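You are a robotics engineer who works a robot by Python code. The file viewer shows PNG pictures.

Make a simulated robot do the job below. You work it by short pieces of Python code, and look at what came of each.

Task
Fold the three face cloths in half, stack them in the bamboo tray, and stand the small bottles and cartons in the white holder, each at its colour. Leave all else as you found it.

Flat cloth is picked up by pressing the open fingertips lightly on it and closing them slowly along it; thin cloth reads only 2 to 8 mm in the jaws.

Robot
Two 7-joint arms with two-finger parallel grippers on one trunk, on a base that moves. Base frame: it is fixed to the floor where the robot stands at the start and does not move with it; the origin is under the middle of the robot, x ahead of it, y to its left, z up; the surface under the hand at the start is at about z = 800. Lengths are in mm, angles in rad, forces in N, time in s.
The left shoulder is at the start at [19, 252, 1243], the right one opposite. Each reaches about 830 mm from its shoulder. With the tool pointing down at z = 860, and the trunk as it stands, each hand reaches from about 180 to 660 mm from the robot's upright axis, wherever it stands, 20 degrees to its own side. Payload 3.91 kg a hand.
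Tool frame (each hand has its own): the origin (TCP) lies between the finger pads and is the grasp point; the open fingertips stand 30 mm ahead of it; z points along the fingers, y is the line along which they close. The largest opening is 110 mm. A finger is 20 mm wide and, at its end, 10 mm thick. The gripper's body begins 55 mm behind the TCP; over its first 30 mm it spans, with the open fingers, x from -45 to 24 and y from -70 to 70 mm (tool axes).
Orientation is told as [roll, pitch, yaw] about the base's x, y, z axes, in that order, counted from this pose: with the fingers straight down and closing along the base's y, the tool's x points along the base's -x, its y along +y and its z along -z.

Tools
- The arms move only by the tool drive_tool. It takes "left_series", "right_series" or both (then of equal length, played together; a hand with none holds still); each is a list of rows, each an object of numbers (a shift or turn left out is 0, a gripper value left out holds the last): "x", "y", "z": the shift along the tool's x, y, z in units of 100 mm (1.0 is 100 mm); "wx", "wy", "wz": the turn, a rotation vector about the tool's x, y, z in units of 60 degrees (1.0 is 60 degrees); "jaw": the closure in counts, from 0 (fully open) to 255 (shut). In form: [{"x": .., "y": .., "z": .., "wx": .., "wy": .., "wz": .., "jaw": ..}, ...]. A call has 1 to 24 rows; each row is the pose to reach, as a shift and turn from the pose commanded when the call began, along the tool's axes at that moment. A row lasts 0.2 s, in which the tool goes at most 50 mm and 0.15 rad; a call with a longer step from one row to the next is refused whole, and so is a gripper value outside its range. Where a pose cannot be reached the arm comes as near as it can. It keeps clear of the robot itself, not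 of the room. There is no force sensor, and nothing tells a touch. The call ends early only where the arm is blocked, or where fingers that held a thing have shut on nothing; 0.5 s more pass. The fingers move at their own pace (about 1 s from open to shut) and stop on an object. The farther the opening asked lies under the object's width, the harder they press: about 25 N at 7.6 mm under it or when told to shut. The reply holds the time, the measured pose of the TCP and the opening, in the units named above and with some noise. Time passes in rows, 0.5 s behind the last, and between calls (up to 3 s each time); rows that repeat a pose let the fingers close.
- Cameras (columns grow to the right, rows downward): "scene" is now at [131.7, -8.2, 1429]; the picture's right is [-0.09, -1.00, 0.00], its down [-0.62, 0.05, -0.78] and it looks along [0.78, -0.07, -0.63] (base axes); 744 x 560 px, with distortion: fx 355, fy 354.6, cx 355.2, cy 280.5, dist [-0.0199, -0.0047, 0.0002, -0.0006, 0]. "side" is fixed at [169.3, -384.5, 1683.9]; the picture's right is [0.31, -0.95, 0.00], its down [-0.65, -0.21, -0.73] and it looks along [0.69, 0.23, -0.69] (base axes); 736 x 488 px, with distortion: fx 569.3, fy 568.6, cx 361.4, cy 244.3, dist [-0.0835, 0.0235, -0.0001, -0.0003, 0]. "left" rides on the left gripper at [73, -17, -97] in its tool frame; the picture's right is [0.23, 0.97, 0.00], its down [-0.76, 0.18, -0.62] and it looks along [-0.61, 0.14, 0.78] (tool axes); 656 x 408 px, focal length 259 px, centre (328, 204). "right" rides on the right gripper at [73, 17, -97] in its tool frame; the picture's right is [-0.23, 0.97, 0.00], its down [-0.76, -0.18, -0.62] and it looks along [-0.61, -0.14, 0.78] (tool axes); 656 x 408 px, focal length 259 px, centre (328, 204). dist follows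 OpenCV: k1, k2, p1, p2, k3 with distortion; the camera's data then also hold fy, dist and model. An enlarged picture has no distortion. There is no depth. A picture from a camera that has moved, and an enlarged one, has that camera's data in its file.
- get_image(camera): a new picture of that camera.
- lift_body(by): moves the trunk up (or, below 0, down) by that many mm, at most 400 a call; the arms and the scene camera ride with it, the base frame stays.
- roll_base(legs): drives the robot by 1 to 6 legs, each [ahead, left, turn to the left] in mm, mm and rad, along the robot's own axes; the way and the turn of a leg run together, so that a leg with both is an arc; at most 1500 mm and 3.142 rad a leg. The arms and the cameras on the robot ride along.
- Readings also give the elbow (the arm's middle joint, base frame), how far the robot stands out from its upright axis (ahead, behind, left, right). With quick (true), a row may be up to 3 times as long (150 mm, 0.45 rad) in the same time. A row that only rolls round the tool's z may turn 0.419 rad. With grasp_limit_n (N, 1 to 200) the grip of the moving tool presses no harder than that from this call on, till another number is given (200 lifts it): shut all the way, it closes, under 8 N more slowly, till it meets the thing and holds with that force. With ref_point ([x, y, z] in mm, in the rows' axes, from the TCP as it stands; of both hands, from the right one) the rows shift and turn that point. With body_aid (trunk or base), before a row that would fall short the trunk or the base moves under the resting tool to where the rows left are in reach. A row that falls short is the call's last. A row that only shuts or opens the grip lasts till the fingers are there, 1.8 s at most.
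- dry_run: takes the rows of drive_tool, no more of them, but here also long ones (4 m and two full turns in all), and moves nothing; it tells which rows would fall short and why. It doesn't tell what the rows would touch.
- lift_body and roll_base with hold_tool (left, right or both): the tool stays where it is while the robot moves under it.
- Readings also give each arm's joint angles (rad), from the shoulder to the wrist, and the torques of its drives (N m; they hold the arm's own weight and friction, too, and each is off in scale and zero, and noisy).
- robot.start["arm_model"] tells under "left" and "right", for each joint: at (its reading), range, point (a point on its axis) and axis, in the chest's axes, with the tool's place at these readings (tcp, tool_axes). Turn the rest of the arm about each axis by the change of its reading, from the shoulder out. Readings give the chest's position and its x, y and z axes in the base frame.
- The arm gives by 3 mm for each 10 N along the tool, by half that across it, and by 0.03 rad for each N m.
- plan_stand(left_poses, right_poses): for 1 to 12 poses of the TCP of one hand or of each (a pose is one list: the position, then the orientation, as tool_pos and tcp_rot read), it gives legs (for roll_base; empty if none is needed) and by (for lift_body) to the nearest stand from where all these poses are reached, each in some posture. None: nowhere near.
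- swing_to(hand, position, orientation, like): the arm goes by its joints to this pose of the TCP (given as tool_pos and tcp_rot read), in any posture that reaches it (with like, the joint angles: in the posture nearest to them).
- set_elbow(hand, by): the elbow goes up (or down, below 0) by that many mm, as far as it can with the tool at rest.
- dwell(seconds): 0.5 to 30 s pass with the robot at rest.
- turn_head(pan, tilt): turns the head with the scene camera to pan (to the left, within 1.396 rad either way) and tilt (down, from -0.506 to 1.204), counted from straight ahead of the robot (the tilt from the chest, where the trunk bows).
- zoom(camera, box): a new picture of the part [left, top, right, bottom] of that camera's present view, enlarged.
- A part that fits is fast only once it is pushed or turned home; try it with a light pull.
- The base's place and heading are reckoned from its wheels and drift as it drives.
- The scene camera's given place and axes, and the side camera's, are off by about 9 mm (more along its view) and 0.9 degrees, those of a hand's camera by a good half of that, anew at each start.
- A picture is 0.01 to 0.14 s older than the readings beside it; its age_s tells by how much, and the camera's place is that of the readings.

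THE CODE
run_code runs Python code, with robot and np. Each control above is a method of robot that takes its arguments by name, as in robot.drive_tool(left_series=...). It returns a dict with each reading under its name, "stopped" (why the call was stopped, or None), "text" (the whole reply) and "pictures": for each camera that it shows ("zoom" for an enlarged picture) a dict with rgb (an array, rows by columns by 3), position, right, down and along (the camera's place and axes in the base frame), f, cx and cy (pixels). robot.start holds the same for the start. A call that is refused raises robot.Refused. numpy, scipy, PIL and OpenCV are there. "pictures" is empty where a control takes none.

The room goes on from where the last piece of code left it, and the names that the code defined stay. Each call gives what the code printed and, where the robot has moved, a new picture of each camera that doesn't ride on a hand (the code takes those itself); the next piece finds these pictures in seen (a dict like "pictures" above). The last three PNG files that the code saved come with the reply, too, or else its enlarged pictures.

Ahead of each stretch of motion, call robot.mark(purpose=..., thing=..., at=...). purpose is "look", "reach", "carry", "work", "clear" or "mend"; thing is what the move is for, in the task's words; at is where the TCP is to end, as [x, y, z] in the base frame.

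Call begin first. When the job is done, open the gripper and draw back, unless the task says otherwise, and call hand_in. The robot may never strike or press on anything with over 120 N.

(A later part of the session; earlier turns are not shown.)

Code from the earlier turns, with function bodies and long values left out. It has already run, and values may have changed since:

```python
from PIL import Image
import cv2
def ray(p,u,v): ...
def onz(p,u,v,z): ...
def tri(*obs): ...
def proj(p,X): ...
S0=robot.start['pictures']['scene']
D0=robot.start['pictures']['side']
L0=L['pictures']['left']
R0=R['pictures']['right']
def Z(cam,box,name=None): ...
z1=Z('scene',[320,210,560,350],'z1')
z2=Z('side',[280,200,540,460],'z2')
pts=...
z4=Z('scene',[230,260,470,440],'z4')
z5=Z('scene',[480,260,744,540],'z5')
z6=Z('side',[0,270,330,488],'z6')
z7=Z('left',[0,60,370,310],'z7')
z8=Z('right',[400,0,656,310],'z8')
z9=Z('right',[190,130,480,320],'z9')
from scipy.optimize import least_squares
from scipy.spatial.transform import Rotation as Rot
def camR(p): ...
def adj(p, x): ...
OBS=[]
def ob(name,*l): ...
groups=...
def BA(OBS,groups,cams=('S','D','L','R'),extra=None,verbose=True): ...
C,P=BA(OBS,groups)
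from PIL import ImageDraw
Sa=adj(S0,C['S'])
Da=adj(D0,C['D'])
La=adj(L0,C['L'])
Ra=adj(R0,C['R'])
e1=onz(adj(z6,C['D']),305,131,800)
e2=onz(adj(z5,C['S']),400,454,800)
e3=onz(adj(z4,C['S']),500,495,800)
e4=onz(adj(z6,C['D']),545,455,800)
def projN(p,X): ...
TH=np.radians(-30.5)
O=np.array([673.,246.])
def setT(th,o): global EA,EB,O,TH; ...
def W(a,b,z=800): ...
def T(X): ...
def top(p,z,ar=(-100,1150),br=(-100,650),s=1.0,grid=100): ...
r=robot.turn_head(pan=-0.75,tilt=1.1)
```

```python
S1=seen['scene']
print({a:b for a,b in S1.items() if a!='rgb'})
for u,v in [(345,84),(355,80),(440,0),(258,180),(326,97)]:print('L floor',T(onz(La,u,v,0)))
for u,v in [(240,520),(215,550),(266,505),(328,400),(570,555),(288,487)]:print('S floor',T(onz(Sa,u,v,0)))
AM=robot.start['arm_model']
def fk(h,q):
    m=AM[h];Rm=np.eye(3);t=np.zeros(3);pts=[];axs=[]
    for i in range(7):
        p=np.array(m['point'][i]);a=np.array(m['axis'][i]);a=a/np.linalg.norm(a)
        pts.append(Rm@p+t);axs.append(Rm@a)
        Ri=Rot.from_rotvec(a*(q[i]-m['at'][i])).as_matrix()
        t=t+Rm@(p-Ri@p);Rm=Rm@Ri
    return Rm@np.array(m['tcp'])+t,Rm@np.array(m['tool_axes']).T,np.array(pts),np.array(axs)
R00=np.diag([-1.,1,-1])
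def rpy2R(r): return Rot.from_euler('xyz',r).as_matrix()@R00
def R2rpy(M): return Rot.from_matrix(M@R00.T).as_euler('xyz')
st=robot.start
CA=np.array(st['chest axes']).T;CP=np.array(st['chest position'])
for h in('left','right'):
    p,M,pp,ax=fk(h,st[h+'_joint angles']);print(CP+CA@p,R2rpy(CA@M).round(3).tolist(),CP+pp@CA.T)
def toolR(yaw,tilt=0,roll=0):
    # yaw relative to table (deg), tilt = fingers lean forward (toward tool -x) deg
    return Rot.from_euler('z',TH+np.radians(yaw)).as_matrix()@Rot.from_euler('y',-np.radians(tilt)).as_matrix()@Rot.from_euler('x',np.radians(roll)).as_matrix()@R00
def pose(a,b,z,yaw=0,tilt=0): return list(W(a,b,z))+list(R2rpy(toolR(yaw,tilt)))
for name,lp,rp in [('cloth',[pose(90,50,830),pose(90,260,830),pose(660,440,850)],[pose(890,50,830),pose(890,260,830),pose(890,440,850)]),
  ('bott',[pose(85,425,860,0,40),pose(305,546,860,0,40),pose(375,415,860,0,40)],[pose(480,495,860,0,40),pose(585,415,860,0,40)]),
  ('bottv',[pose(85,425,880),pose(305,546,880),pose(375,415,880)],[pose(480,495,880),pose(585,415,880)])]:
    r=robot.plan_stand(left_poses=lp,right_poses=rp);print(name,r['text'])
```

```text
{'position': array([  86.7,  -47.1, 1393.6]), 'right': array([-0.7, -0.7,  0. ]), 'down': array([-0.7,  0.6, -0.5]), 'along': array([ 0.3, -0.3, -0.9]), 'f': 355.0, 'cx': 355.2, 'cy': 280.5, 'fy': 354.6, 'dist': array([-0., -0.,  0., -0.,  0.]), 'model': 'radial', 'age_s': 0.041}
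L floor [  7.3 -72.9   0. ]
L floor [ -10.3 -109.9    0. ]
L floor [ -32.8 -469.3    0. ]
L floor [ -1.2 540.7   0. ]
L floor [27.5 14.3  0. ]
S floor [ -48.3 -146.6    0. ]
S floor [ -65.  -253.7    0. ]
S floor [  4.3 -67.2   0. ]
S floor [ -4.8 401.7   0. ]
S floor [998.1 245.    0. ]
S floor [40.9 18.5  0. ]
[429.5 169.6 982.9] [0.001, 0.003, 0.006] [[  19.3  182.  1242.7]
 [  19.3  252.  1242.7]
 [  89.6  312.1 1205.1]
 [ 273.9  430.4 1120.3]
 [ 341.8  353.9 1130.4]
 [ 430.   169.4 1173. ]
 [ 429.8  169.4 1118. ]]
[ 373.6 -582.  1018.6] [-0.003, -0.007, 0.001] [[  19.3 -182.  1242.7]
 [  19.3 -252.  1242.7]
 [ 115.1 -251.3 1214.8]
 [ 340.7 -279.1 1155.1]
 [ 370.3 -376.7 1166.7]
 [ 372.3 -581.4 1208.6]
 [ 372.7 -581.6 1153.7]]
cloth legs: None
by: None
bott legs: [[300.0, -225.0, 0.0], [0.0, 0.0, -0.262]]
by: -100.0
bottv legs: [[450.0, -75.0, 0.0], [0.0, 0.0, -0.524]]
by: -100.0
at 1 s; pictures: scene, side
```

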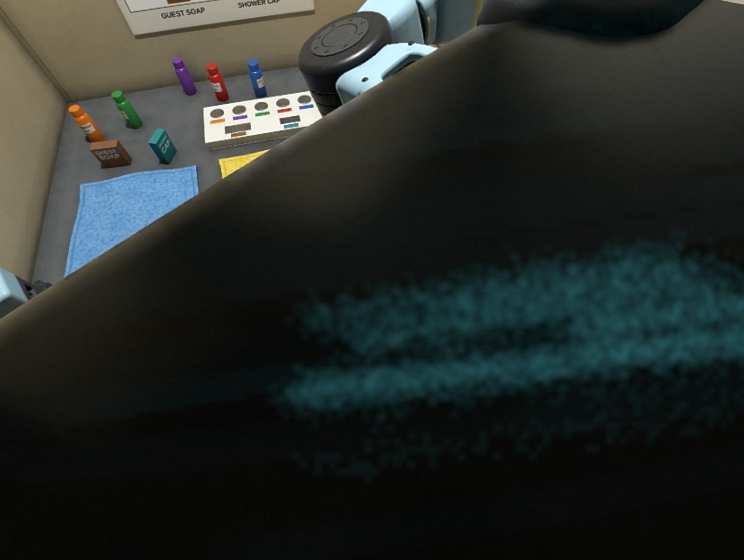

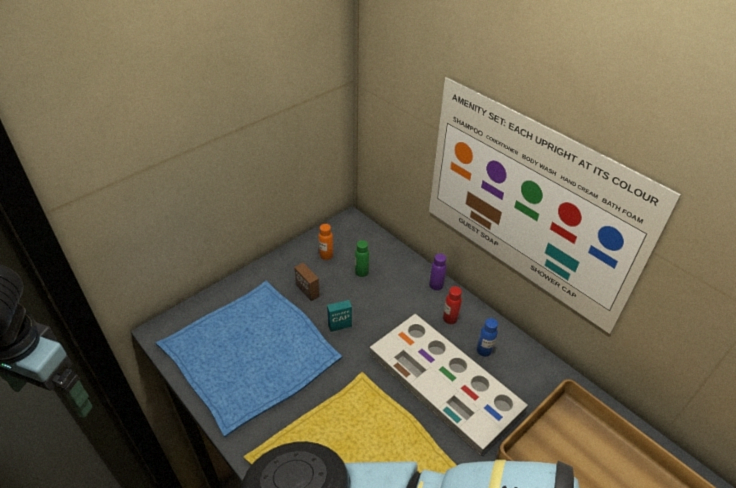

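```python
def ik(h,p,M,q0,ew=None,w=0.02):
    # p,M in chest axes ; ew: function of joint points -> residual
    lo,hi=np.array(AM[h]['range']).T
    def f(q):
        pp,MM,pts,_=fk(h,q)
        r=list((pp-p))+list(Rot.from_matrix(MM@M.T).as_rotvec()*300)+list((q-q0)*w*50)
        if ew is not None:r+=list(np.atleast_1d(ew(pts)))
        return r
    s=least_squares(f,np.clip(q0,lo+.03,hi-.03),bounds=(lo+.02,hi-.02))
    return s.x,np.linalg.norm(s.fun[:6])
def Rz(a):return Rot.from_euler('z',a).as_matrix()
def Ry(a):return Rot.from_euler('y',a).as_matrix()
def Rx(a):return Rot.from_euler('x',a).as_matrix()
rad=np.radians
qL=np.array(st['left_joint angles']);qR=np.array(st['right_joint angles'])
for h,q0,sg in(('left',qL,1),('right',qR,-1)):
  for x,z,tilt in((300,830,0),(400,830,0),(500,830,0),(400,950,0),(400,950,30),(400,830,45),(600,950,45)):
    for ey in (400,300,240):
        M=Ry(-rad(tilt))@Rz(-sg*np.pi/2)@R00;p=np.array([x,sg*80,z])
        q,e=ik(h,CA.T@(p-CP),CA.T@M,q0,lambda pts:0.2*(pts[3][1]-sg*ey))
        print(h,x,z,tilt,ey,q.round(2).tolist(),round(e,1),CP+CA@fk(h,q)[2][3])
r=robot.dry_run(right_series=[{'x':-0.2,'y':4.8,'z':0.5,'wz':-1.5}]);print(r)
```

```text
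left 300 830 0 400 [1.11, 0.5, -1.57, 2.0, 0.9, -1.52, -0.05] 0.7 [ 259.8  385.1 1052.8]
left 300 830 0 300 [0.41, 0.21, -0.77, 2.0, 0.32, -1.98, -0.69] 0.0 [106.6 300.5 923.8]
left 300 830 0 240 [0.29, 0.09, -0.64, 1.99, 0.14, -1.99, -0.87] 7.1 [ 72.6 265.3 913.1]
left 400 830 0 400 [1.25, 0.43, -1.57, 1.68, 1.06, -1.41, -0.28] 1.6 [ 291.1  363.8 1083.7]
left 400 830 0 300 [0.69, 0.21, -0.82, 1.67, 0.51, -1.85, -0.71] 0.0 [192.2 300.5 960.9]
left 400 830 0 240 [0.53, 0.01, -0.55, 1.67, 0.19, -1.94, -0.98] 0.0 [150.2 240.5 935.5]
left 500 830 0 400 [1.34, 0.29, -1.57, 1.26, 1.21, -1.32, -0.56] 4.2 [ 316.1  319.5 1104.9]
left 500 830 0 300 [1.1, 0.23, -1.16, 1.23, 0.88, -1.55, -0.7] 0.0 [ 285.5  300.4 1046.7]
left 500 830 0 240 [0.85, 0.02, -0.62, 1.23, 0.37, -1.76, -0.99] 0.0 [238.  240.5 990.4]
left 400 950 0 400 [1.51, 0.48, -1.57, 1.87, 1.31, -1.52, -0.17] 1.0 [ 317.9  378.  1161.4]
left 400 950 0 300 [1.02, 0.32, -0.97, 1.86, 0.91, -1.99, -0.4] 1.4 [ 265.2  334.7 1032.2]
left 400 950 0 240 [1.01, 0.32, -0.97, 1.85, 0.9, -1.99, -0.41] 3.7 [ 265.4  332.4 1031.5]
left 400 950 30 400 [1.36, 0.51, -1.58, 2.15, 0.63, -1.62, 0.04] 0.5 [ 297.8  389.2 1119.2]
left 400 950 30 300 [0.61, 0.21, -0.79, 2.15, 0.06, -1.92, -0.74] 0.0 [168.1 300.5 947.5]
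left 400 950 30 240 [0.44, 0.02, -0.62, 2.15, -0.16, -1.9, -1.02] 0.0 [121.8 240.5 924.9]
left 400 830 45 400 [0.94, 0.49, -1.58, 1.95, -0.06, -1.46, 0.01] 0.8 [ 224.7  382.8 1014. ]
left 400 830 45 300 [0.25, 0.21, -0.77, 1.95, -0.39, -1.29, -0.74] 0.0 [ 55.5 300.5 914.1]
left 400 830 45 240 [0.09, 0.01, -0.57, 1.95, -0.46, -1.17, -0.99] 0.0 [  7.8 240.4 909. ]
left 600 950 45 400 [1.44, 0.39, -1.57, 1.54, 0.48, -1.19, -0.19] 2.2 [ 320.3  350.4 1136.1]
left 600 950 45 300 [0.96, 0.21, -0.88, 1.53, 0.12, -1.35, -0.71] 0.0 [ 260.5  300.5 1016.6]
left 600 950 45 240 [0.79, 0.01, -0.55, 1.53, -0.1, -1.35, -1.0] 0.0 [224.  240.5 978.8]
right 300 830 0 400 [1.77, -0.38, 2.55, 1.73, 1.7, 0.99, 0.17] 213.1 [ 334.5 -143.7 1217.4]
right 300 830 0 300 [1.77, -0.38, 2.55, 1.73, 1.7, 0.99, 0.17] 213.1 [ 334.5 -143.7 1217.4]
right 300 830 0 240 [1.77, -0.38, 2.55, 1.73, 1.7, 0.99, 0.17] 213.1 [ 334.5 -143.7 1217.4]
right 400 830 0 400 [0.39, -0.31, -0.22, 1.68, 2.84, 1.92, 1.75] 7.3 [ 106.2 -142.6  939.1]
right 400 830 0 300 [0.39, -0.32, -0.21, 1.68, 2.84, 1.92, 1.74] 4.5 [ 106.6 -140.6  940. ]
right 400 830 0 240 [0.39, -0.33, -0.21, 1.68, 2.84, 1.92, 1.74] 2.8 [ 106.9 -139.5  940.5]
right 500 830 0 400 [0.72, -0.35, -0.04, 1.23, 2.84, 1.77, 1.72] 5.2 [ 198.4 -136.9  985.1]
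right 500 830 0 300 [0.72, -0.35, -0.04, 1.23, 2.84, 1.77, 1.72] 3.2 [ 198.3 -135.9  985.5]
right 500 830 0 240 [0.72, -0.35, -0.04, 1.23, 2.84, 1.77, 1.72] 2.1 [ 198.3 -135.4  985.7]
right 400 950 0 400 [0.43, -0.38, -0.22, 1.86, 2.77, 1.99, 1.68] 66.3 [ 115.  -121.9  950.2]
right 400 950 0 300 [0.43, -0.38, -0.23, 1.86, 2.77, 1.99, 1.68] 66.3 [ 114.8 -121.8  950.1]
right 400 950 0 240 [0.42, -0.38, -0.23, 1.86, 2.77, 1.99, 1.68] 66.3 [ 114.7 -121.8  950.1]
right 400 950 30 400 [0.36, -0.07, -0.57, 2.16, 2.84, 1.87, 2.0] 11.0 [  96.2 -211.6  920. ]
right 400 950 30 300 [0.36, -0.1, -0.54, 2.16, 2.84, 1.87, 1.97] 5.6 [  95.1 -203.7  920.8]
right 400 950 30 240 [0.36, -0.11, -0.53, 2.15, 2.84, 1.86, 1.95] 2.4 [  94.2 -199.   921.4]
right 400 830 45 400 [1.59, -0.38, 2.55, 1.74, 2.79, 1.32, -0.74] 210.0 [ 324.4 -143.7 1159.7]
right 400 830 45 300 [1.59, -0.38, 2.55, 1.74, 2.79, 1.32, -0.74] 210.0 [ 324.4 -143.7 1159.7]
right 400 830 45 240 [1.59, -0.38, 2.55, 1.74, 2.79, 1.32, -0.74] 210.0 [ 324.4 -143.7 1159.7]
right 600 950 45 400 [0.69, -0.16, -0.37, 1.53, 2.84, 1.31, 1.96] 12.0 [ 197.  -187.9  967.1]
right 600 950 45 300 [0.69, -0.19, -0.33, 1.53, 2.84, 1.3, 1.92] 6.8 [ 195.9 -180.5  968.2]
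right 600 950 45 240 [0.69, -0.2, -0.3, 1.53, 2.84, 1.3, 1.89] 3.6 [ 195.1 -176.   968.8]
{'stopped': None, 'text': "right hand would fall short: row 1 (row 1: the arm would meet the robot's body; short by 273.0 mm and 0.89 rad; another posture of the arm reaches the last pose; with body_aid the robot looks for a place from which the rows are in reach)", 'right hand would fall short': "row 1 (row 1: the arm would meet the robot's body; short by 273.0 mm and 0.89 rad; another posture of the arm reaches the last pose; with body_aid the robot looks for a place from which the rows are in reach)", 'pictures': {}}
at 1 s; pictures: scene, side
```

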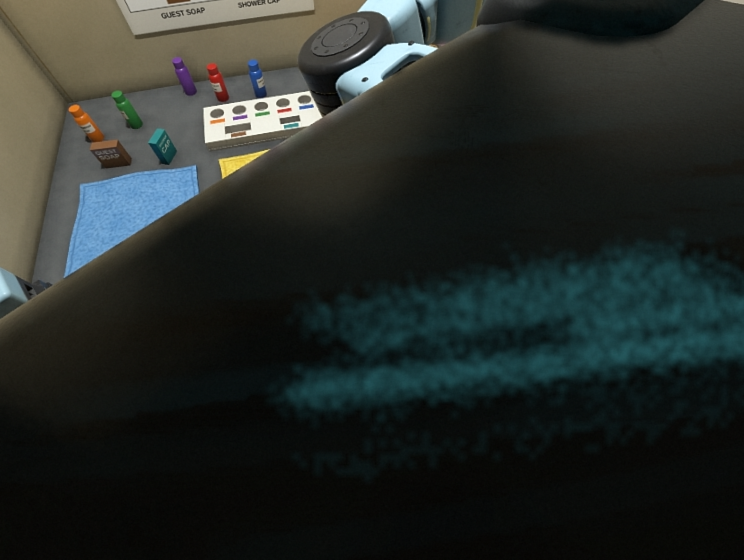

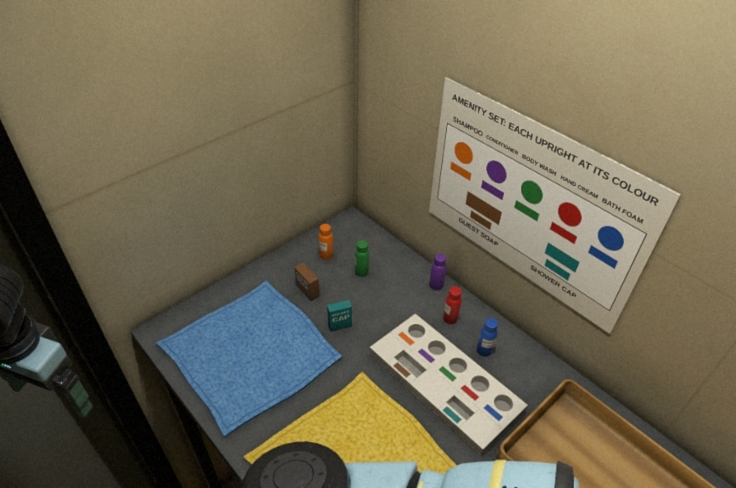

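```python
rng=np.random.default_rng(0)
def iks(h,p,M,ew=None,n=25):
    lo,hi=np.array(AM[h]['range']).T;out=[]
    for i in range(n):
        q,e=ik(h,p,M,rng.uniform(lo,hi),ew,w=0.002)
        if e<2 and not any(np.abs(q-o).max()<.2 for o in out):out.append(q)
    return out
for h,sg in(('left',1),('right',-1)):
    M=Rz(-sg*np.pi/2)@R00;p=np.array([420,sg*90,900])
    for q in iks(h,CA.T@(p-CP),CA.T@M,lambda pts:0.2*(pts[3][1]-sg*320)):print(h,q.round(2).tolist(),CP+CA@fk(h,q)[2][3])
```

```text
left [1.95, 0.27, -2.29, 1.74, -1.49, 0.89, 2.95] [ 344.2  320.  1281.4]
left [0.87, 0.27, -0.86, 1.74, -2.43, 1.95, 2.53] [236.  320.  997.7]
left [0.87, 0.27, -0.86, 1.74, 0.71, -1.95, -0.61] [236.  320.  997.6]
right [0.87, 0.27, -0.86, 1.74, -2.43, 1.95, 2.53] [ 236.2 -320.   997.7]
right [1.95, 0.27, -2.28, 1.74, 1.65, -0.89, -0.19] [ 344.2 -320.  1281.1]
right [0.87, 0.27, -0.86, 1.74, 0.71, -1.95, -0.61] [ 236.3 -320.   997.8]
right [1.95, 0.27, -2.29, 1.74, -1.49, 0.89, 2.95] [ 344.2 -320.  1281.2]
at 1 s; pictures: none, as the robot has not moved
```

```python
def body_pts(h,q,CP,CA):
    p,M,pts,_=fk(h,q);sg=1 if h=='left' else -1
    return {'elb':CP+CA@pts[3],'wr':CP+CA@pts[5],'tip':CP+CA@(p+M@[0,0,30]),'cam':CP+CA@(p+M@[73,-17*sg,-97])}
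for tgt in ([420,-100,950],[470,-110,950]):
  M=Rz(np.pi/2)@R00
  q1,e=ik('right',CA.T@(np.array(tgt)-CP),CA.T@M,np.array([0.87,0.27,-0.86,1.74,0.71,-1.95,-0.61]),lambda pts:0.2*(pts[3][1]+340));print(q1.round(2).tolist(),e)
  for s in np.linspace(0,1,9):
    b=body_pts('right',qR+(q1-qR)*s,CP,CA);print(round(s,2),{k:T(v).round().tolist() for k,v in b.items()})
```

```text
[1.01, 0.35, -0.91, 1.82, 0.9, -1.99, -0.49] 0.11632606201457875
0.0 {'elb': [621.0, -20.0, 1155.0], 'wr': [866.0, 161.0, 1209.0], 'tip': [865.0, 163.0, 989.0], 'cam': [888.0, 90.0, 1115.0]}
0.12 {'elb': [634.0, -18.0, 1144.0], 'wr': [847.0, 159.0, 1280.0], 'tip': [993.0, 211.0, 1124.0], 'cam': [945.0, 117.0, 1227.0]}
0.25 {'elb': [645.0, -17.0, 1132.0], 'wr': [801.0, 152.0, 1337.0], 'tip': [1004.0, 238.0, 1335.0], 'cam': [912.0, 130.0, 1377.0]}
0.38 {'elb': [655.0, -19.0, 1119.0], 'wr': [735.0, 139.0, 1371.0], 'tip': [868.0, 235.0, 1519.0], 'cam': [777.0, 124.0, 1482.0]}
0.5 {'elb': [664.0, -22.0, 1104.0], 'wr': [657.0, 120.0, 1378.0], 'tip': [635.0, 200.0, 1581.0], 'cam': [600.0, 99.0, 1480.0]}
0.62 {'elb': [674.0, -27.0, 1088.0], 'wr': [578.0, 94.0, 1354.0], 'tip': [409.0, 141.0, 1488.0], 'cam': [464.0, 63.0, 1375.0]}
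0.75 {'elb': [686.0, -35.0, 1070.0], 'wr': [506.0, 58.0, 1303.0], 'tip': [287.0, 69.0, 1285.0], 'cam': [417.0, 28.0, 1229.0]}
0.88 {'elb': [699.0, -44.0, 1051.0], 'wr': [453.0, 13.0, 1229.0], 'tip': [305.0, 4.0, 1066.0], 'cam': [446.0, 1.0, 1110.0]}
1.0 {'elb': [715.0, -54.0, 1033.0], 'wr': [426.0, -42.0, 1140.0], 'tip': [426.0, -42.0, 920.0], 'cam': [498.0, -20.0, 1047.0]}
[1.1, 0.34, -0.94, 1.63, 0.92, -1.91, -0.6] 0.004406848675424573
0.0 {'elb': [621.0, -20.0, 1155.0], 'wr': [866.0, 161.0, 1209.0], 'tip': [865.0, 163.0, 989.0], 'cam': [888.0, 90.0, 1115.0]}
0.12 {'elb': [633.0, -17.0, 1148.0], 'wr': [842.0, 165.0, 1283.0], 'tip': [985.0, 219.0, 1125.0], 'cam': [942.0, 125.0, 1229.0]}
0.25 {'elb': [643.0, -15.0, 1140.0], 'wr': [794.0, 162.0, 1341.0], 'tip': [994.0, 255.0, 1332.0], 'cam': [906.0, 146.0, 1381.0]}
0.38 {'elb': [651.0, -16.0, 1130.0], 'wr': [726.0, 153.0, 1377.0], 'tip': [860.0, 258.0, 1517.0], 'cam': [770.0, 145.0, 1488.0]}
0.5 {'elb': [660.0, -17.0, 1118.0], 'wr': [647.0, 138.0, 1385.0], 'tip': [630.0, 228.0, 1584.0], 'cam': [590.0, 123.0, 1489.0]}
0.62 {'elb': [668.0, -21.0, 1105.0], 'wr': [566.0, 116.0, 1362.0], 'tip': [402.0, 173.0, 1498.0], 'cam': [451.0, 92.0, 1385.0]}
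0.75 {'elb': [678.0, -25.0, 1090.0], 'wr': [493.0, 87.0, 1310.0], 'tip': [275.0, 107.0, 1296.0], 'cam': [402.0, 63.0, 1237.0]}
0.88 {'elb': [689.0, -32.0, 1073.0], 'wr': [439.0, 50.0, 1234.0], 'tip': [288.0, 47.0, 1073.0], 'cam': [430.0, 42.0, 1115.0]}
1.0 {'elb': [703.0, -39.0, 1056.0], 'wr': [410.0, 6.0, 1140.0], 'tip': [410.0, 6.0, 920.0], 'cam': [481.0, 28.0, 1047.0]}
at 1 s; pictures: none, as the robot has not moved
```

```python
ST=robot.get_image(camera='scene');print(ST.keys())
cur={h:(np.array(st[h+'_tool_pos']),rpy2R(st[h+'_tcp_rot'])) for h in('left','right')}
def row(h,p,M=None,jaw=None,c=None):
    p0,M0=(c or cur)[h];d=M0.T@(np.array(p)-p0)/100;w=Rot.from_matrix(M0.T@(M if M is not None else M0)).as_rotvec()/(np.pi/3)
    r=dict(zip(['x','y','z','wx','wy','wz'],map(float,np.r_[d,w])))
    if jaw is not None:r['jaw']=float(jaw)
    return r
for x,z in ((600,830),(640,830),(680,830),(720,830),(780,830),(850,830),(950,830),(700,500),(800,500)):
    print(x,z,robot.dry_run(left_series=[row('left',[x,252,z])])['text'])
```

```text
dict_keys(['stopped', 'text', 'taken', 'pictures'])
600 830 every row is in reach
640 830 left hand would fall short: row 1 (row 1: the arm is stretched; short by 19.0 mm and 0.0 rad; the last pose is in reach with the trunk moved by -100.0 mm; with body_aid the robot looks for a place from which the rows are in reach)
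680 830 left hand would fall short: row 1 (row 1: the arm is stretched; short by 59.0 mm and 0.0 rad; the last pose is in reach with the trunk moved by -100.0 mm; with body_aid the robot looks for a place from which the rows are in reach)
720 830 left hand would fall short: row 1 (row 1: the arm is stretched; short by 98.0 mm and 0.0 rad; the last pose is in reach with the trunk moved by -200.0 mm; with body_aid the robot looks for a place from which the rows are in reach)
780 830 left hand would fall short: row 1 (row 1: the arm is stretched; short by 157.0 mm and 0.0 rad; no clear posture reaches the last pose from here; it does with the base 100.0 mm ahead and 0.0 to the left and the trunk moved by -300.0; with body_aid the robot looks for a place from which the rows are in reach)
850 830 left hand would fall short: row 1 (row 1: the arm is stretched; short by 224.0 mm and 0.0 rad; no clear posture reaches the last pose from here; it does with the base 200.0 mm ahead and 0.0 to the left and the trunk moved by -150.0; with body_aid the robot looks for a place from which the rows are in reach)
950 830 left hand would fall short: row 1 (row 1: the arm is stretched; short by 322.0 mm and 0.0 rad; no clear posture reaches the last pose from here; it does with the base 300.0 mm ahead and 0.0 to the left and the trunk moved by -150.0; with body_aid the robot looks for a place from which the rows are in reach)
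700 500 left hand would fall short: row 1 (row 1: the arm is stretched; short by 264.0 mm and 0.0 rad; the last pose is in reach with the trunk moved by -400.0 mm; with body_aid the robot looks for a place from which the rows are in reach)
800 500 left hand would fall short: row 1 (row 1: the arm is stretched; short by 343.0 mm and 0.0 rad; no clear posture reaches the last pose from here; it does with the base 200.0 mm ahead and 0.0 to the left and the trunk moved by -300.0; with body_aid the robot looks for a place from which the rows are in reach)
at 1 s; pictures: scene, side
```

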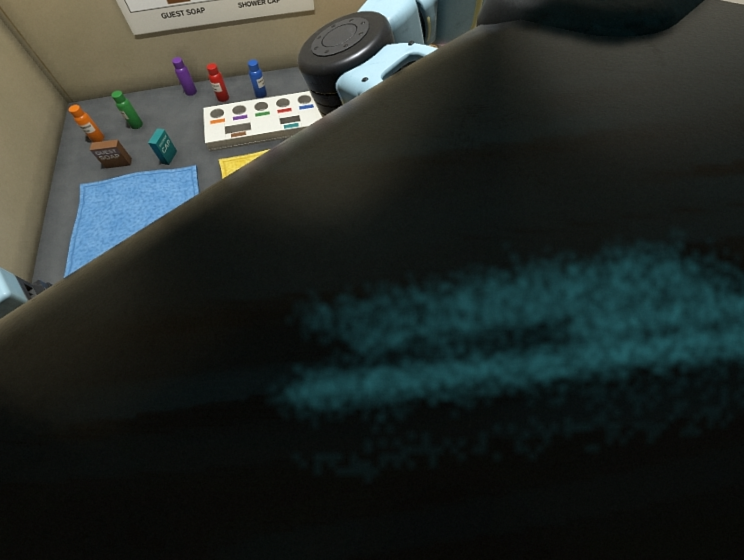

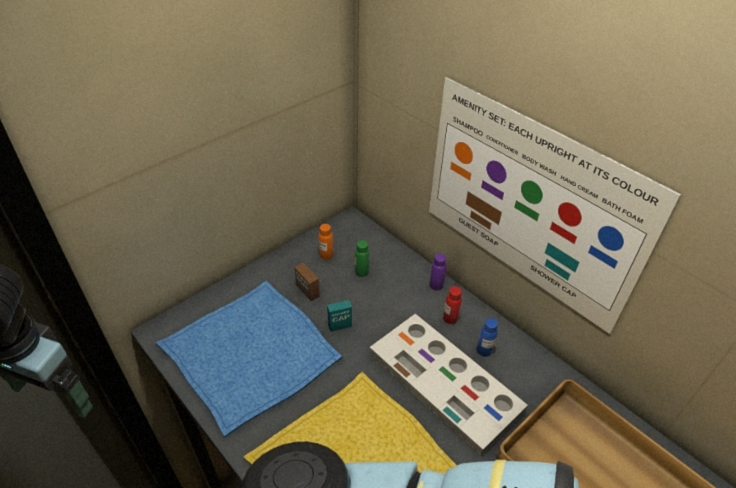

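```python
def standF(a,b,hd):
    # returns R,t of robot frame in world
    return Rz(TH+rad(hd)),np.r_[W(a,b,0)]
def clothR(h,tilt=0):
    return Rz(TH)@Ry(-rad(tilt))@Rz(-np.pi/2 if h=='left' else np.pi/2)@R00
qn=np.array([0.87,0.27,-0.86,1.74,0.71,-1.9,-0.61])
def chk(h,p,M,stand,ey=320,q0=qn,CP=CP,CA=CA):
    Rr,t=standF(*stand);sg=1 if h=='left' else -1
    q,e=ik(h,CA.T@(Rr.T@(p-t)-CP),CA.T@Rr.T@M,q0,lambda pts:0.1*(pts[3][1]-sg*ey))
    el=CP+CA@fk(h,q)[2][3]
    return q.round(2).tolist(),round(e,1),el.round().tolist(),T(Rr@el+t).round().tolist()
stand=(490,-280,30.5)
for h,a in(('left',122),('right',262)):
  for b,z,tl in((120,930,0),(148,833,0),(175,975,15),(55,835,40)):
    for ey in(300,400):print(h,b,z,tl,chk(h,W(a,b,z),clothR(h,tl),stand,ey))
Rr,t=standF(*stand)
rdy={'left':Rr.T@(W(165,110,935)-t),'right':Rr.T@(W(325,110,935)-t)};print(rdy)
qRdy={}
for h,sg in(('left',1),('right',-1)):
    qRdy[h],e=ik(h,CA.T@(rdy[h]-CP),CA.T@clothR(h),qn,lambda pts:0.1*(pts[3][1]-sg*(300 if h=='left' else 345)));print(qRdy[h].round(2).tolist(),e,CP+CA@fk(h,qRdy[h])[2][3])
q1=qRdy['right']
def segdev(qa,qb,n=11):
    Q=[qa+(qb-qa)*s for s in np.linspace(0,1,n)];F=[fk('right',q) for q in Q];Pp=np.array([CP+CA@f[0] for f in F])
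    d=Pp[-1]-Pp[0];s=np.clip((Pp-Pp[0])@d/(d@d),0,1);dev=np.linalg.norm(Pp-Pp[0]-s[:,None]*d,axis=1)
    tips=np.array([T(CP+CA@(f[0]+f[1]@[0,0,30])) for f in F])
    return Pp,dev,tips
def cost(qm):
    c=0
    for qa,qb in((qR,qm),(qm,q1)):
        Pp,dev,tips=segdev(qa,qb)
        c+=np.linalg.norm(np.diff(Pp,axis=0),axis=1).sum()+60*np.abs(qb-qa).max()+np.maximum(dev-150,0).sum()*2+np.maximum(tips[:,0]-885,0).sum()*5+np.maximum(min(Pp[0,2],Pp[-1,2])-25-Pp[:,2],0).sum()*3+np.maximum(930-Pp[:,2],0).sum()*5+np.maximum(tips[:,1]-470,0).sum()*3+np.maximum(Pp[:,1]+60,0).sum()*2
    return c
from scipy.optimize import minimize
lo,hi=np.array(AM['right']['range']).T
best=[]
for q0 in ([0.6,0.1,0,1.5,1.5,0,0.5],[0.7,0.1,0,1.2,2.4,0.5,1.0],[0.7,0.2,-.5,1.2,0.8,0,0]):
    s=minimize(cost,q0,method='Powell',bounds=list(zip(np.r_[0.5,0,lo[2:]+.1],hi-.1)),options={'maxfev':1500});best.append((s.fun,s.x));print(s.fun,s.x.round(2).tolist())
qm=min(best,key=lambda t:t[0])[1]
for qa,qb in((qR,qm),(qm,q1)):
    Pp,dev,tips=segdev(qa,qb);print(np.c_[Pp,dev,tips].round())
```

```text
left 120 930 0 ([1.12, 0.21, -0.83, 1.31, 0.77, -1.85, -1.37], np.float64(0.0), [293.0, 300.0, 1058.0], [83.0, -180.0, 1058.0])
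left 120 930 0 ([1.53, 0.37, -1.55, 1.31, 1.36, -1.44, -1.15], np.float64(0.7), [331.0, 345.0, 1165.0], [25.0, -170.0, 1165.0])
left 148 833 0 ([1.35, 0.19, -1.49, 0.93, 1.23, -1.32, -1.34], np.float64(0.3), [323.0, 285.0, 1108.0], [80.0, -146.0, 1108.0])
left 148 833 0 ([1.38, 0.2, -1.56, 0.95, 1.29, -1.29, -1.32], np.float64(1.9), [326.0, 288.0, 1115.0], [76.0, -145.0, 1115.0])
left 175 975 15 ([1.19, 0.21, -0.84, 1.32, 0.77, -1.65, -1.35], np.float64(0.0), [306.0, 300.0, 1078.0], [76.0, -169.0, 1078.0])
left 175 975 15 ([1.6, 0.37, -1.55, 1.32, 1.31, -1.25, -1.12], np.float64(0.7), [336.0, 345.0, 1188.0], [23.0, -166.0, 1188.0])
left 55 835 40 ([0.31, 0.17, -0.28, 1.82, 0.34, -1.19, -1.78], np.float64(0.0), [82.0, 301.0, 918.0], [189.0, -362.0, 918.0])
left 55 835 40 ([0.5, 0.52, -0.69, 1.82, 0.45, -1.02, -1.35], np.float64(0.0), [128.0, 400.0, 964.0], [80.0, -373.0, 964.0])
right 120 930 0 ([1.45, 0.2, -1.49, 1.45, 1.25, -1.54, 0.2], np.float64(0.2), [335.0, -288.0, 1138.0], [568.0, 154.0, 1138.0])
right 120 930 0 ([1.5, 0.2, -1.56, 1.45, 1.31, -1.49, 0.22], np.float64(1.4), [339.0, -290.0, 1152.0], [568.0, 159.0, 1152.0])
right 148 833 0 ([1.31, 0.15, -1.53, 1.19, 1.15, -1.37, 0.04], np.float64(0.4), [318.0, -271.0, 1095.0], [562.0, 132.0, 1095.0])
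right 148 833 0 ([1.33, 0.15, -1.56, 1.2, 1.18, -1.36, 0.05], np.float64(1.8), [320.0, -273.0, 1099.0], [563.0, 135.0, 1099.0])
right 175 975 15 ([1.51, 0.21, -1.47, 1.47, 1.05, -1.65, 0.2], np.float64(0.1), [340.0, -292.0, 1159.0], [569.0, 161.0, 1159.0])
right 175 975 15 ([1.58, 0.22, -1.56, 1.48, 1.13, -1.58, 0.23], np.float64(1.3), [345.0, -294.0, 1179.0], [569.0, 166.0, 1179.0])
right 55 835 40 ([1.02, -0.01, -1.57, 1.49, 0.18, -1.83, 0.41], np.float64(1.0), [261.0, -217.0, 1014.0], [545.0, 55.0, 1014.0])
right 55 835 40 ([1.02, -0.01, -1.57, 1.49, 0.19, -1.83, 0.41], np.float64(2.2), [262.0, -218.0, 1015.0], [545.0, 56.0, 1015.0])
{'left': array([501. ,  82.1, 935. ]), 'right': array([419.8, -55.8, 935. ])}
[1.13, 0.22, -0.93, 1.42, 0.84, -1.86, -1.22] 0.004843685647889364 [ 293.1  300.  1057.3]
[1.29, 0.36, -1.33, 1.73, 1.13, -1.69, 0.25] 0.03311520843624677 [ 307.7 -342.  1099.8]
4529.80941361904 [1.25, 0.05, 0.19, 1.33, 2.76, 0.0, -0.19]
2273.0812269720427 [2.01, 0.08, 0.8, 0.13, 0.77, 0.15, 0.55]
3281.3279372011943 [1.43, 0.37, -0.04, 0.75, 2.76, -0.37, -0.55]
[[ 374. -582. 1019.    0.  865.  163.  989.]
 [ 409. -612. 1048.   42.  879.  210. 1019.]
 [ 449. -638. 1088.   84.  887.  260. 1061.]
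 [ 495. -657. 1139.  122.  885.  313. 1115.]
 [ 545. -665. 1197.  152.  869.  365. 1178.]
 [ 597. -658. 1261.  169.  838.  411. 1248.]
 [ 650. -634. 1324.  170.  789.  449. 1317.]
 [ 700. -592. 1382.  153.  724.  474. 1382.]
 [ 744. -535. 1430.  118.  647.  485. 1435.]
 [ 779. -466. 1462.   65.  562.  481. 1470.]
 [ 803. -390. 1475.    0.  476.  463. 1485.]]
[[ 803. -390. 1475.    0.  476.  463. 1485.]
 [ 796. -411. 1490.   26.  495.  466. 1502.]
 [ 787. -399. 1504.   34.  486.  451. 1517.]
 [ 779. -358. 1506.   50.  450.  420. 1518.]
 [ 771. -293. 1485.   88.  393.  377. 1493.]
 [ 757. -216. 1435.  129.  330.  322. 1437.]
 [ 730. -139. 1354.  161.  276.  257. 1348.]
 [ 684.  -77. 1250.  169.  247.  182. 1235.]
 [ 616.  -39. 1134.  146.  256.  100. 1112.]
 [ 525.  -32. 1024.   88.  304.   16.  996.]
 [ 420.  -56.  935.    0.  389.  -65.  905.]]
at 1 s; pictures: none, as the robot has not moved
```

```python
def fkN(h,Q):
    m=AM[h];N=len(Q);Rm=np.tile(np.eye(3),(N,1,1));t=np.zeros((N,3));pts=[]
    for i in range(7):
        p=np.array(m['point'][i]);a=np.array(m['axis'][i]);a=a/np.linalg.norm(a)
        pts.append(Rm@p+t);K=np.array([[0,-a[2],a[1]],[a[2],0,-a[0]],[-a[1],a[0],0]]);d=(Q[:,i]-m['at'][i])[:,None,None]
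        Ri=np.eye(3)+np.sin(d)*K+(1-np.cos(d))*(K@K)
        t=t+np.einsum('nij,nj->ni',Rm,p-Ri@p);Rm=Rm@Ri
    return Rm@np.array(m['tcp'])+t,Rm@np.array(m['tool_axes']).T,np.stack(pts,1)
def costN(X,nv):
    N=len(X);V=[np.tile(qR,(N,1))]+[X[:,7*i:7*i+7] for i in range(nv)]+[np.tile(q1,(N,1))];c=np.zeros(N);s=np.linspace(0,1,11)
    for qa,qb in zip(V[:-1],V[1:]):
        Q=(qa[:,None]+(qb-qa)[:,None]*s[None,:,None]).reshape(-1,7);p,M,pts=fkN('right',Q)
        Pp=(CP+p@CA.T).reshape(N,11,3);tip=(CP+(p+M[:,:,2]*30)@CA.T).reshape(N,11,3);el=(CP+pts[:,3]@CA.T).reshape(N,11,3)
        d=Pp[:,-1]-Pp[:,0];u=np.clip(np.einsum('nki,ni->nk',Pp-Pp[:,:1],d)/((d*d).sum(1)[:,None]+1),0,1);dev=np.linalg.norm(Pp-Pp[:,:1]-u[...,None]*d[:,None],axis=2)
        a=(tip[...,:2]-O)@EA;b=(tip[...,:2]-O)@EB;mx=lambda x:np.maximum(x,0).sum(1)
        c+=np.linalg.norm(np.diff(Pp,axis=1),axis=2).sum(1)+60*np.abs(qb-qa).max(1)+mx(dev-160)*2+mx(a-900)*5+mx(np.minimum(Pp[:,0,2],Pp[:,-1,2])[:,None]-35-Pp[:,:,2])*3+mx(930-Pp[...,2])*5+mx(b-470)*3+mx(Pp[...,1]+50)*2+mx(el[...,1]+250)*2+mx(960-el[...,2])*2
    return c
def cem(nv,seed):
    rg=np.random.default_rng(seed);l=np.tile(lo+.1,nv);h=np.tile(hi-.1,nv);Xp=rg.uniform(l,h,(200,7*nv));cp=costN(Xp,nv)
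    for it in range(250):
        a,b,c=[rg.permutation(200) for _ in range(3)];bi=np.argsort(cp)[rg.integers(0,40,200)]
        U=Xp+.6*(Xp[bi]-Xp)+.6*(Xp[b]-Xp[c]);U=np.clip(np.where(rg.random(U.shape)<.9,U,Xp),l,h);cu=costN(U,nv);k=cu<cp;Xp[k]=U[k];cp[k]=cu[k]
    return cp.min(),Xp[cp.argmin()]
sols={}
for nv in(1,2):
    sols[nv]=min((cem(nv,s) for s in range(2)),key=lambda t:t[0]);print(sols[nv][0],sols[nv][1].round(2).tolist())
    V=[qR]+list(sols[nv][1].reshape(-1,7))+[q1]
    for qa,qb in zip(V[:-1],V[1:]):
        Pp,dev,tips=segdev(qa,qb,6);print(np.c_[Pp,dev,tips].round())
```

```text
1914.718450168192 [1.64, -0.07, 0.82, 0.13, 0.03, 0.57, 2.1]
[[ 374. -582. 1019.    0.  865.  163.  989.]
 [ 416. -617. 1057.   59.  888.  215. 1030.]
 [ 496. -635. 1130.  130.  874.  298. 1113.]
 [ 614. -598. 1211.  168.  783.  392. 1207.]
 [ 738. -485. 1259.  129.  612.  451. 1266.]
 [ 820. -318. 1240.    0.  409.  441. 1249.]]
[[ 820. -318. 1240.    0.  409.  441. 1249.]
 [ 829. -360. 1295.   70.  435.  469. 1304.]
 [ 816. -286. 1335.  100.  369.  418. 1340.]
 [ 762. -139. 1275.  160.  262.  289. 1269.]
 [ 628.  -30. 1106.  148.  241.  109. 1085.]
 [ 420.  -56.  935.    0.  389.  -65.  905.]]
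1201.1537422297874 [0.8, 0.1, 0.22, 0.55, 0.7, 1.9, 2.71, 0.13, 0.79, -0.02, 1.82, -0.66, 0.1, 1.2]
[[ 374. -582. 1019.    0.  865.  163.  989.]
 [ 373. -594. 1029.   15.  887.  160. 1002.]
 [ 382. -593. 1042.   27.  892.  165. 1024.]
 [ 407. -574. 1047.   41.  869.  177. 1044.]
 [ 439. -531. 1030.   39.  815.  189. 1042.]
 [ 461. -466.  978.    0.  740.  185. 1001.]]
[[ 461. -466.  978.    0.  740.  185. 1001.]
 [ 498. -491. 1032.   62.  731.  234. 1059.]
 [ 529. -471. 1060.   75.  684.  253. 1086.]
 [ 545. -437. 1054.   52.  635.  252. 1072.]
 [ 541. -413. 1034.   26.  612.  238. 1043.]
 [ 519. -398. 1031.    0.  611.  215. 1034.]]
[[ 519. -398. 1031.    0.  611.  215. 1034.]
 [ 571. -343. 1016.   65.  541.  234. 1016.]
 [ 596. -248.  983.  116.  446.  206.  975.]
 [ 573. -138.  952.  125.  362.  122.  934.]
 [ 502.  -62.  932.   78.  339.   14.  906.]
 [ 420.  -56.  935.    0.  389.  -65.  905.]]
at 1 s; pictures: none, as the robot has not moved
```

```python
cost0=costN
def costN(X,nv):
    c=cost0(X,nv);N=len(X);V=[np.tile(qR,(N,1))]+[X[:,7*i:7*i+7] for i in range(nv)]+[np.tile(q1,(N,1))];s=np.linspace(0,1,6)
    for qa,qb in zip(V[:-1],V[1:]):
        Q=(qa[:,None]+(qb-qa)[:,None]*s[None,:,None]).reshape(-1,7);p,M,pts=fkN('right',Q)
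        for k in(3,5):
            e=(CP+pts[:,k]@CA.T).reshape(N,6,3);a=(e[...,:2]-O)@EA
            c+=np.maximum(a-870,0).sum(1)*5+np.maximum(960-e[...,2],0).sum(1)*3+.5*np.linalg.norm(np.diff(e,axis=1),axis=2).sum(1)
        cam=(CP+(p+M@[73,17,-97])@CA.T).reshape(N,6,3);c+=np.maximum((cam[...,:2]-O)@EA-900,0).sum(1)*5
        c+=40*np.abs(qb-qa).sum(1)
    return c
sols[2]=min((cem(2,s) for s in range(3)),key=lambda t:t[0]);print(sols[2][0],sols[2][1].round(2).tolist())
V=[qR]+list(sols[2][1].reshape(-1,7))+[q1]
for qa,qb in zip(V[:-1],V[1:]):
    print(segdev(qa,qb)[1].max())
    for s in np.linspace(0,1,5):
        b=body_pts('right',qa+(qb-qa)*s,CP,CA);print(round(s,2),{k:T(v).round().tolist() for k,v in b.items()})
```

```text
2378.9163985544124 [1.17, 0.04, 0.44, 0.73, 1.47, 1.09, 1.56, 1.17, 0.29, -0.33, 0.73, 1.47, -1.12, 0.27]
75.59858154895998
0.0 {'elb': [621.0, -20.0, 1155.0], 'wr': [866.0, 161.0, 1209.0], 'tip': [865.0, 163.0, 989.0], 'cam': [888.0, 90.0, 1115.0]}
0.25 {'elb': [625.0, -24.0, 1136.0], 'wr': [798.0, 216.0, 1224.0], 'tip': [883.0, 226.0, 1021.0], 'cam': [872.0, 157.0, 1151.0]}
0.5 {'elb': [629.0, -30.0, 1117.0], 'wr': [713.0, 252.0, 1207.0], 'tip': [865.0, 292.0, 1052.0], 'cam': [823.0, 219.0, 1174.0]}
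0.75 {'elb': [632.0, -39.0, 1097.0], 'wr': [628.0, 264.0, 1155.0], 'tip': [807.0, 353.0, 1063.0], 'cam': [747.0, 269.0, 1169.0]}
1.0 {'elb': [636.0, -49.0, 1077.0], 'wr': [560.0, 250.0, 1072.0], 'tip': [722.0, 393.0, 1035.0], 'cam': [656.0, 297.0, 1125.0]}
159.9880118532118
0.0 {'elb': [636.0, -49.0, 1077.0], 'wr': [560.0, 250.0, 1072.0], 'tip': [722.0, 393.0, 1035.0], 'cam': [656.0, 297.0, 1125.0]}
0.25 {'elb': [650.0, -41.0, 1079.0], 'wr': [557.0, 253.0, 1085.0], 'tip': [610.0, 465.0, 1102.0], 'cam': [577.0, 337.0, 1167.0]}
0.5 {'elb': [664.0, -35.0, 1080.0], 'wr': [553.0, 253.0, 1090.0], 'tip': [471.0, 455.0, 1118.0], 'cam': [483.0, 315.0, 1164.0]}
0.75 {'elb': [678.0, -30.0, 1081.0], 'wr': [551.0, 251.0, 1087.0], 'tip': [368.0, 373.0, 1069.0], 'cam': [434.0, 248.0, 1113.0]}
1.0 {'elb': [693.0, -26.0, 1082.0], 'wr': [551.0, 248.0, 1077.0], 'tip': [352.0, 253.0, 983.0], 'cam': [459.0, 176.0, 1049.0]}
67.77444493386437
0.0 {'elb': [693.0, -26.0, 1082.0], 'wr': [551.0, 248.0, 1077.0], 'tip': [352.0, 253.0, 983.0], 'cam': [459.0, 176.0, 1049.0]}
0.25 {'elb': [691.0, -23.0, 1088.0], 'wr': [484.0, 202.0, 1131.0], 'tip': [316.0, 171.0, 993.0], 'cam': [431.0, 116.0, 1068.0]}
0.5 {'elb': [689.0, -21.0, 1093.0], 'wr': [426.0, 127.0, 1155.0], 'tip': [309.0, 82.0, 974.0], 'cam': [419.0, 48.0, 1066.0]}
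0.75 {'elb': [690.0, -19.0, 1096.0], 'wr': [391.0, 33.0, 1151.0], 'tip': [335.0, 1.0, 940.0], 'cam': [430.0, -20.0, 1051.0]}
1.0 {'elb': [692.0, -16.0, 1100.0], 'wr': [388.0, -65.0, 1125.0], 'tip': [389.0, -65.0, 905.0], 'cam': [462.0, -82.0, 1032.0]}
at 1 s; pictures: none, as the robot has not moved
```

```python
LAST=None
def upd(r,show=True):
    global LAST,CPw,CAw
    LAST=r
    for h in('left','right'):cur[h]=(np.array(r[h+'_tool_pos']),rpy2R(r[h+'_tcp_rot']))
    CPw=np.array(r['chest position']);CAw=np.array(r['chest axes']).T
    if show:
        print('t',r['time'],'stopped',r['stopped'],{k:v for k,v in r.items() if 'short' in k or 'back' in k})
        for h in('left','right'):print(' ',h,T(cur[h][0]),'gap',r[h+'_finger_gap'],'elb',T(r[h+'_elbow']),'q',np.round(r[h+'_joint angles'],2).tolist())
    return r
robot.mark(purpose='reach',thing='blue face cloth',at=rdy['right'].tolist())
for q in V[1:]:
    p,M,_,_=fk('right',q)
    r=upd(robot.swing_to(hand='right',position=(CP+CA@p).tolist(),orientation=R2rpy(CA@M).tolist(),like=q.tolist()))
    if r['stopped'] or np.abs(np.array(r['right_joint angles'])-q).max()>0.5:print('differs',q.round(2).tolist());break
print(r['text'])
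```

```text
t 3.9 stopped None {}
  left [ 189.7 -171.2  982.7] gap 110.0 elb [  44.  -437.3 1120.2] q [1.28, 0.65, -1.16, 1.89, 1.23, -1.78, 1.13]
  right [ 700.   374.  1040.1] gap 110.0 elb [ 635.8  -49.1 1077.1] q [1.17, 0.04, 0.43, 0.72, 1.47, 1.09, 1.56]
t 7.8 stopped None {}
  left [ 189.9 -171.2  982.6] gap 110.0 elb [  44.  -437.3 1120.2] q [1.28, 0.65, -1.16, 1.88, 1.23, -1.78, 1.13]
  right [379.  252.1 996. ] gap 110.0 elb [ 692.2  -26.2 1080.9] q [1.16, 0.29, -0.31, 0.73, 1.45, -1.12, 0.27]
t 10.5 stopped None {}
  left [ 189.8 -171.1  982.8] gap 110.0 elb [  44.  -437.3 1120.2] q [1.28, 0.65, -1.16, 1.89, 1.23, -1.78, 1.13]
  right [388.6 -64.4 934.7] gap 110.0 elb [ 691.4  -15.3 1103. ] q [1.3, 0.36, -1.34, 1.73, 1.14, -1.69, 0.25]
time: 10.5
left_tool_pos: [429.2, 169.3, 982.8]
left_tcp_rot: [0.0, 0.005, 0.005]
left_finger_gap: 110.0
left_joint angles: [1.285, 0.646, -1.161, 1.887, 1.232, -1.778, 1.131]
left_joint torques: [17.0, 1.98, 7.61, 1.85, 0.11, -0.08, 0.04]
left_elbow: [273.9, 430.0, 1120.2]
right_tool_pos: [420.3, -56.2, 934.7]
right_tcp_rot: [-0.004, 0.002, 1.038]
right_finger_gap: 110.0
right_joint angles: [1.304, 0.361, -1.34, 1.728, 1.138, -1.688, 0.251]
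right_joint torques: [16.78, -2.86, 7.45, 4.61, -0.05, 0.09, -0.18]
right_elbow: [308.9, -342.0, 1103.0]
trunk travel left (down, up): [-496.0, 19.0]
robot x, y, heading: [0.6, -1.2, -0.002]
stands out: [480.0, 280.0, 500.0, 410.0]
chest position: [-0.2, 0.0, 1246.8]
chest axes: [[0.979, 0.0, -0.2036], [0.0, 1.0, 0.0], [0.2036, 0.0, 0.979]]
head pan, tilt: [-0.75, 1.098]
at 10 s; pictures: scene, side
```

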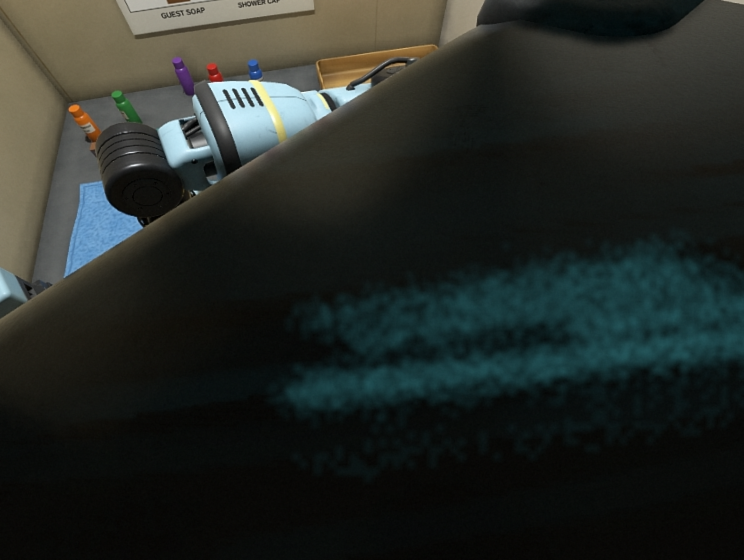

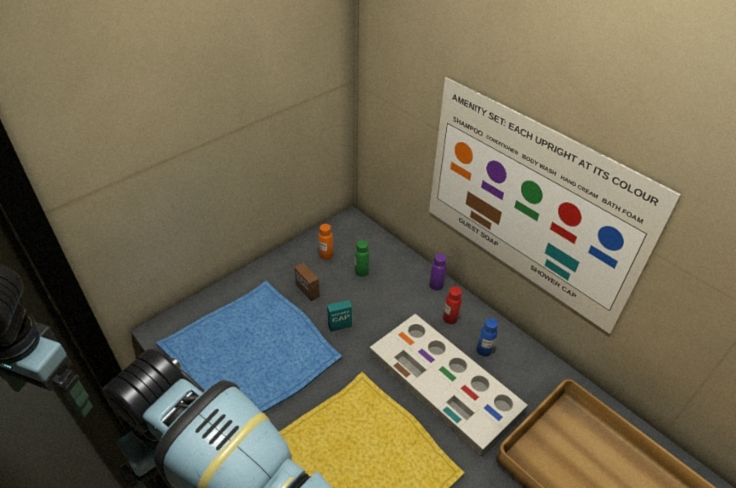

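```python
robot.mark(purpose='reach',thing='blue face cloth',at=rdy['left'].tolist())
for s in np.linspace(0,1,5):
    b=body_pts('left',qL+(qRdy['left']-qL)*s,CP,CA);print(round(s,2),{k:T(v).round().tolist() for k,v in b.items()})
r=upd(robot.swing_to(hand='left',position=rdy['left'].tolist(),orientation=R2rpy(clothR('left')).tolist(),like=qRdy['left'].tolist()))
r=upd(robot.turn_head(pan=-0.15,tilt=0.8),False)
def shot(*cams):
    out=[]
    for c in cams:
        p=robot.get_image(camera=c)['pictures'][c];out.append(p)
        if c in('left','right'):Image.fromarray(p['rgb']).save(c+'.png')
    return out
L1,R1=shot('left','right');print(r['stands out'])
```

```text
0.0 {'elb': [44.0, -437.0, 1120.0], 'wr': [189.0, -171.0, 1173.0], 'tip': [189.0, -171.0, 953.0], 'cam': [241.0, -225.0, 1080.0]}
0.25 {'elb': [65.0, -413.0, 1103.0], 'wr': [196.0, -141.0, 1165.0], 'tip': [194.0, -135.0, 945.0], 'cam': [213.0, -211.0, 1070.0]}
0.5 {'elb': [89.0, -391.0, 1086.0], 'wr': [205.0, -113.0, 1155.0], 'tip': [202.0, -105.0, 935.0], 'cam': [182.0, -181.0, 1060.0]}
0.75 {'elb': [116.0, -371.0, 1071.0], 'wr': [215.0, -88.0, 1142.0], 'tip': [214.0, -82.0, 922.0], 'cam': [160.0, -137.0, 1048.0]}
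1.0 {'elb': [146.0, -355.0, 1057.0], 'wr': [228.0, -65.0, 1125.0], 'tip': [229.0, -65.0, 905.0], 'cam': [156.0, -82.0, 1032.0]}
t 13.9 stopped None {}
  left [228.4 -65.1 935.3] gap 110.0 elb [ 143.6 -354.2 1060. ] q [1.14, 0.22, -0.94, 1.42, 0.86, -1.85, -1.21]
  right [388.5 -65.  935.1] gap 110.0 elb [ 691.6  -15.1 1102. ] q [1.3, 0.36, -1.34, 1.73, 1.14, -1.69, 0.25]
[570.0, 280.0, 380.0, 410.0]
at 15 s; pictures: scene, side, left.png, right.png
```

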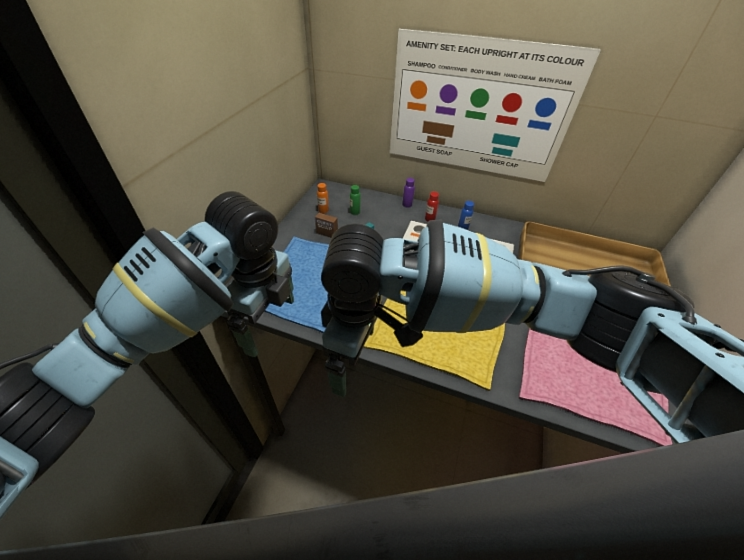

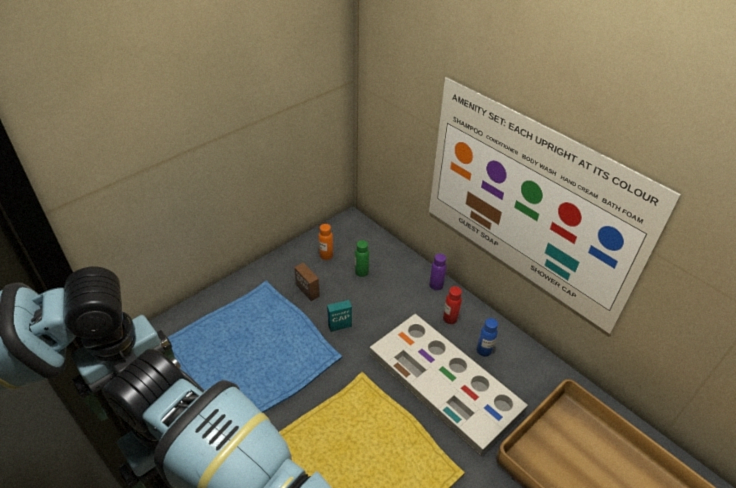

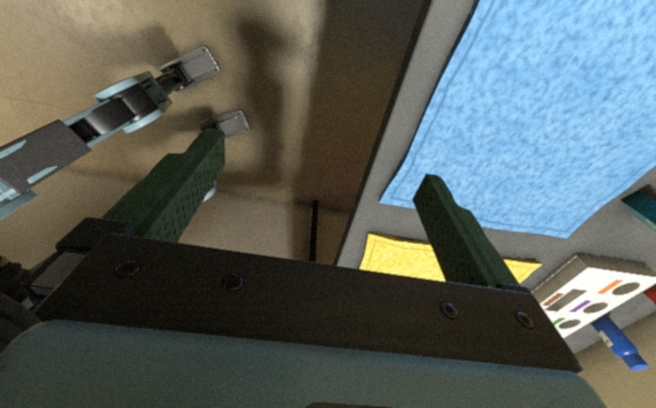

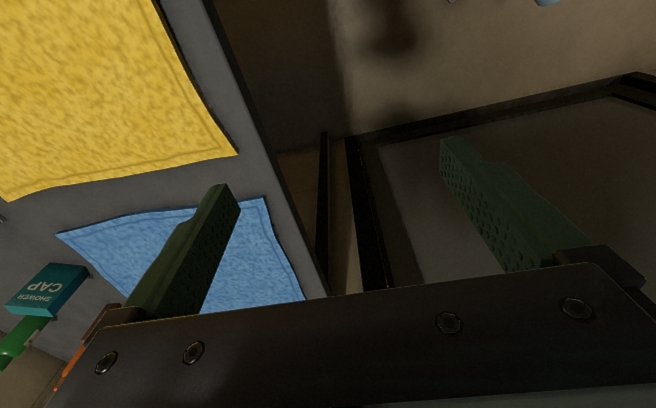

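```python
L1a=adj(L1,C['L']);R1a=adj(R1,C['R'])
for u,v in [(208,46),(219,70),(244,110),(249,129)]:print('toe',onz(L1a,u,v,20))
def ony(p,u,v,y):
    o,d=ray(p,u,v);return o+d*(y-o[1])/d[1]
for n,(u,v) in dict(knee=(150,100),kn2=(125,105),thigh=(75,135),hip=(10,170),hip0=(0,175)).items():print(n,ony(L1a,u,v,120),ony(L1a,u,v,160))
print('right wall foot',[T(onz(L1a,u,v,0)) for u,v in[(315,202),(230,200),(130,192)]])
z=Z('left',[0,20,280,240],'z1')
```

```text
toe [ 87.6 143.4  20. ]
toe [82.5 67.5 20. ]
toe [ 97.5 -86.4  20. ]
toe [  78.8 -161.9   20. ]
knee [268.6 120.  696.3] [ 575.1  160.  1113.8]
kn2 [186.8 120.  641.5] [ 592.4  160.  1125.4]
thigh [208.7 120.  763.4] [ 587.8  160.  1099.5]
hip [200.9 120.  834.9] [ 589.4  160.  1084.4]
hip0 [197.5 120.  841.9] [ 590.2  160.  1082.9]
right wall foot [array([983.7,  36.7,   0. ]), array([1070.5, -389.1,    0. ]), array([1133. , -876.2,    0. ])]
at 15 s; pictures: z1.png
```

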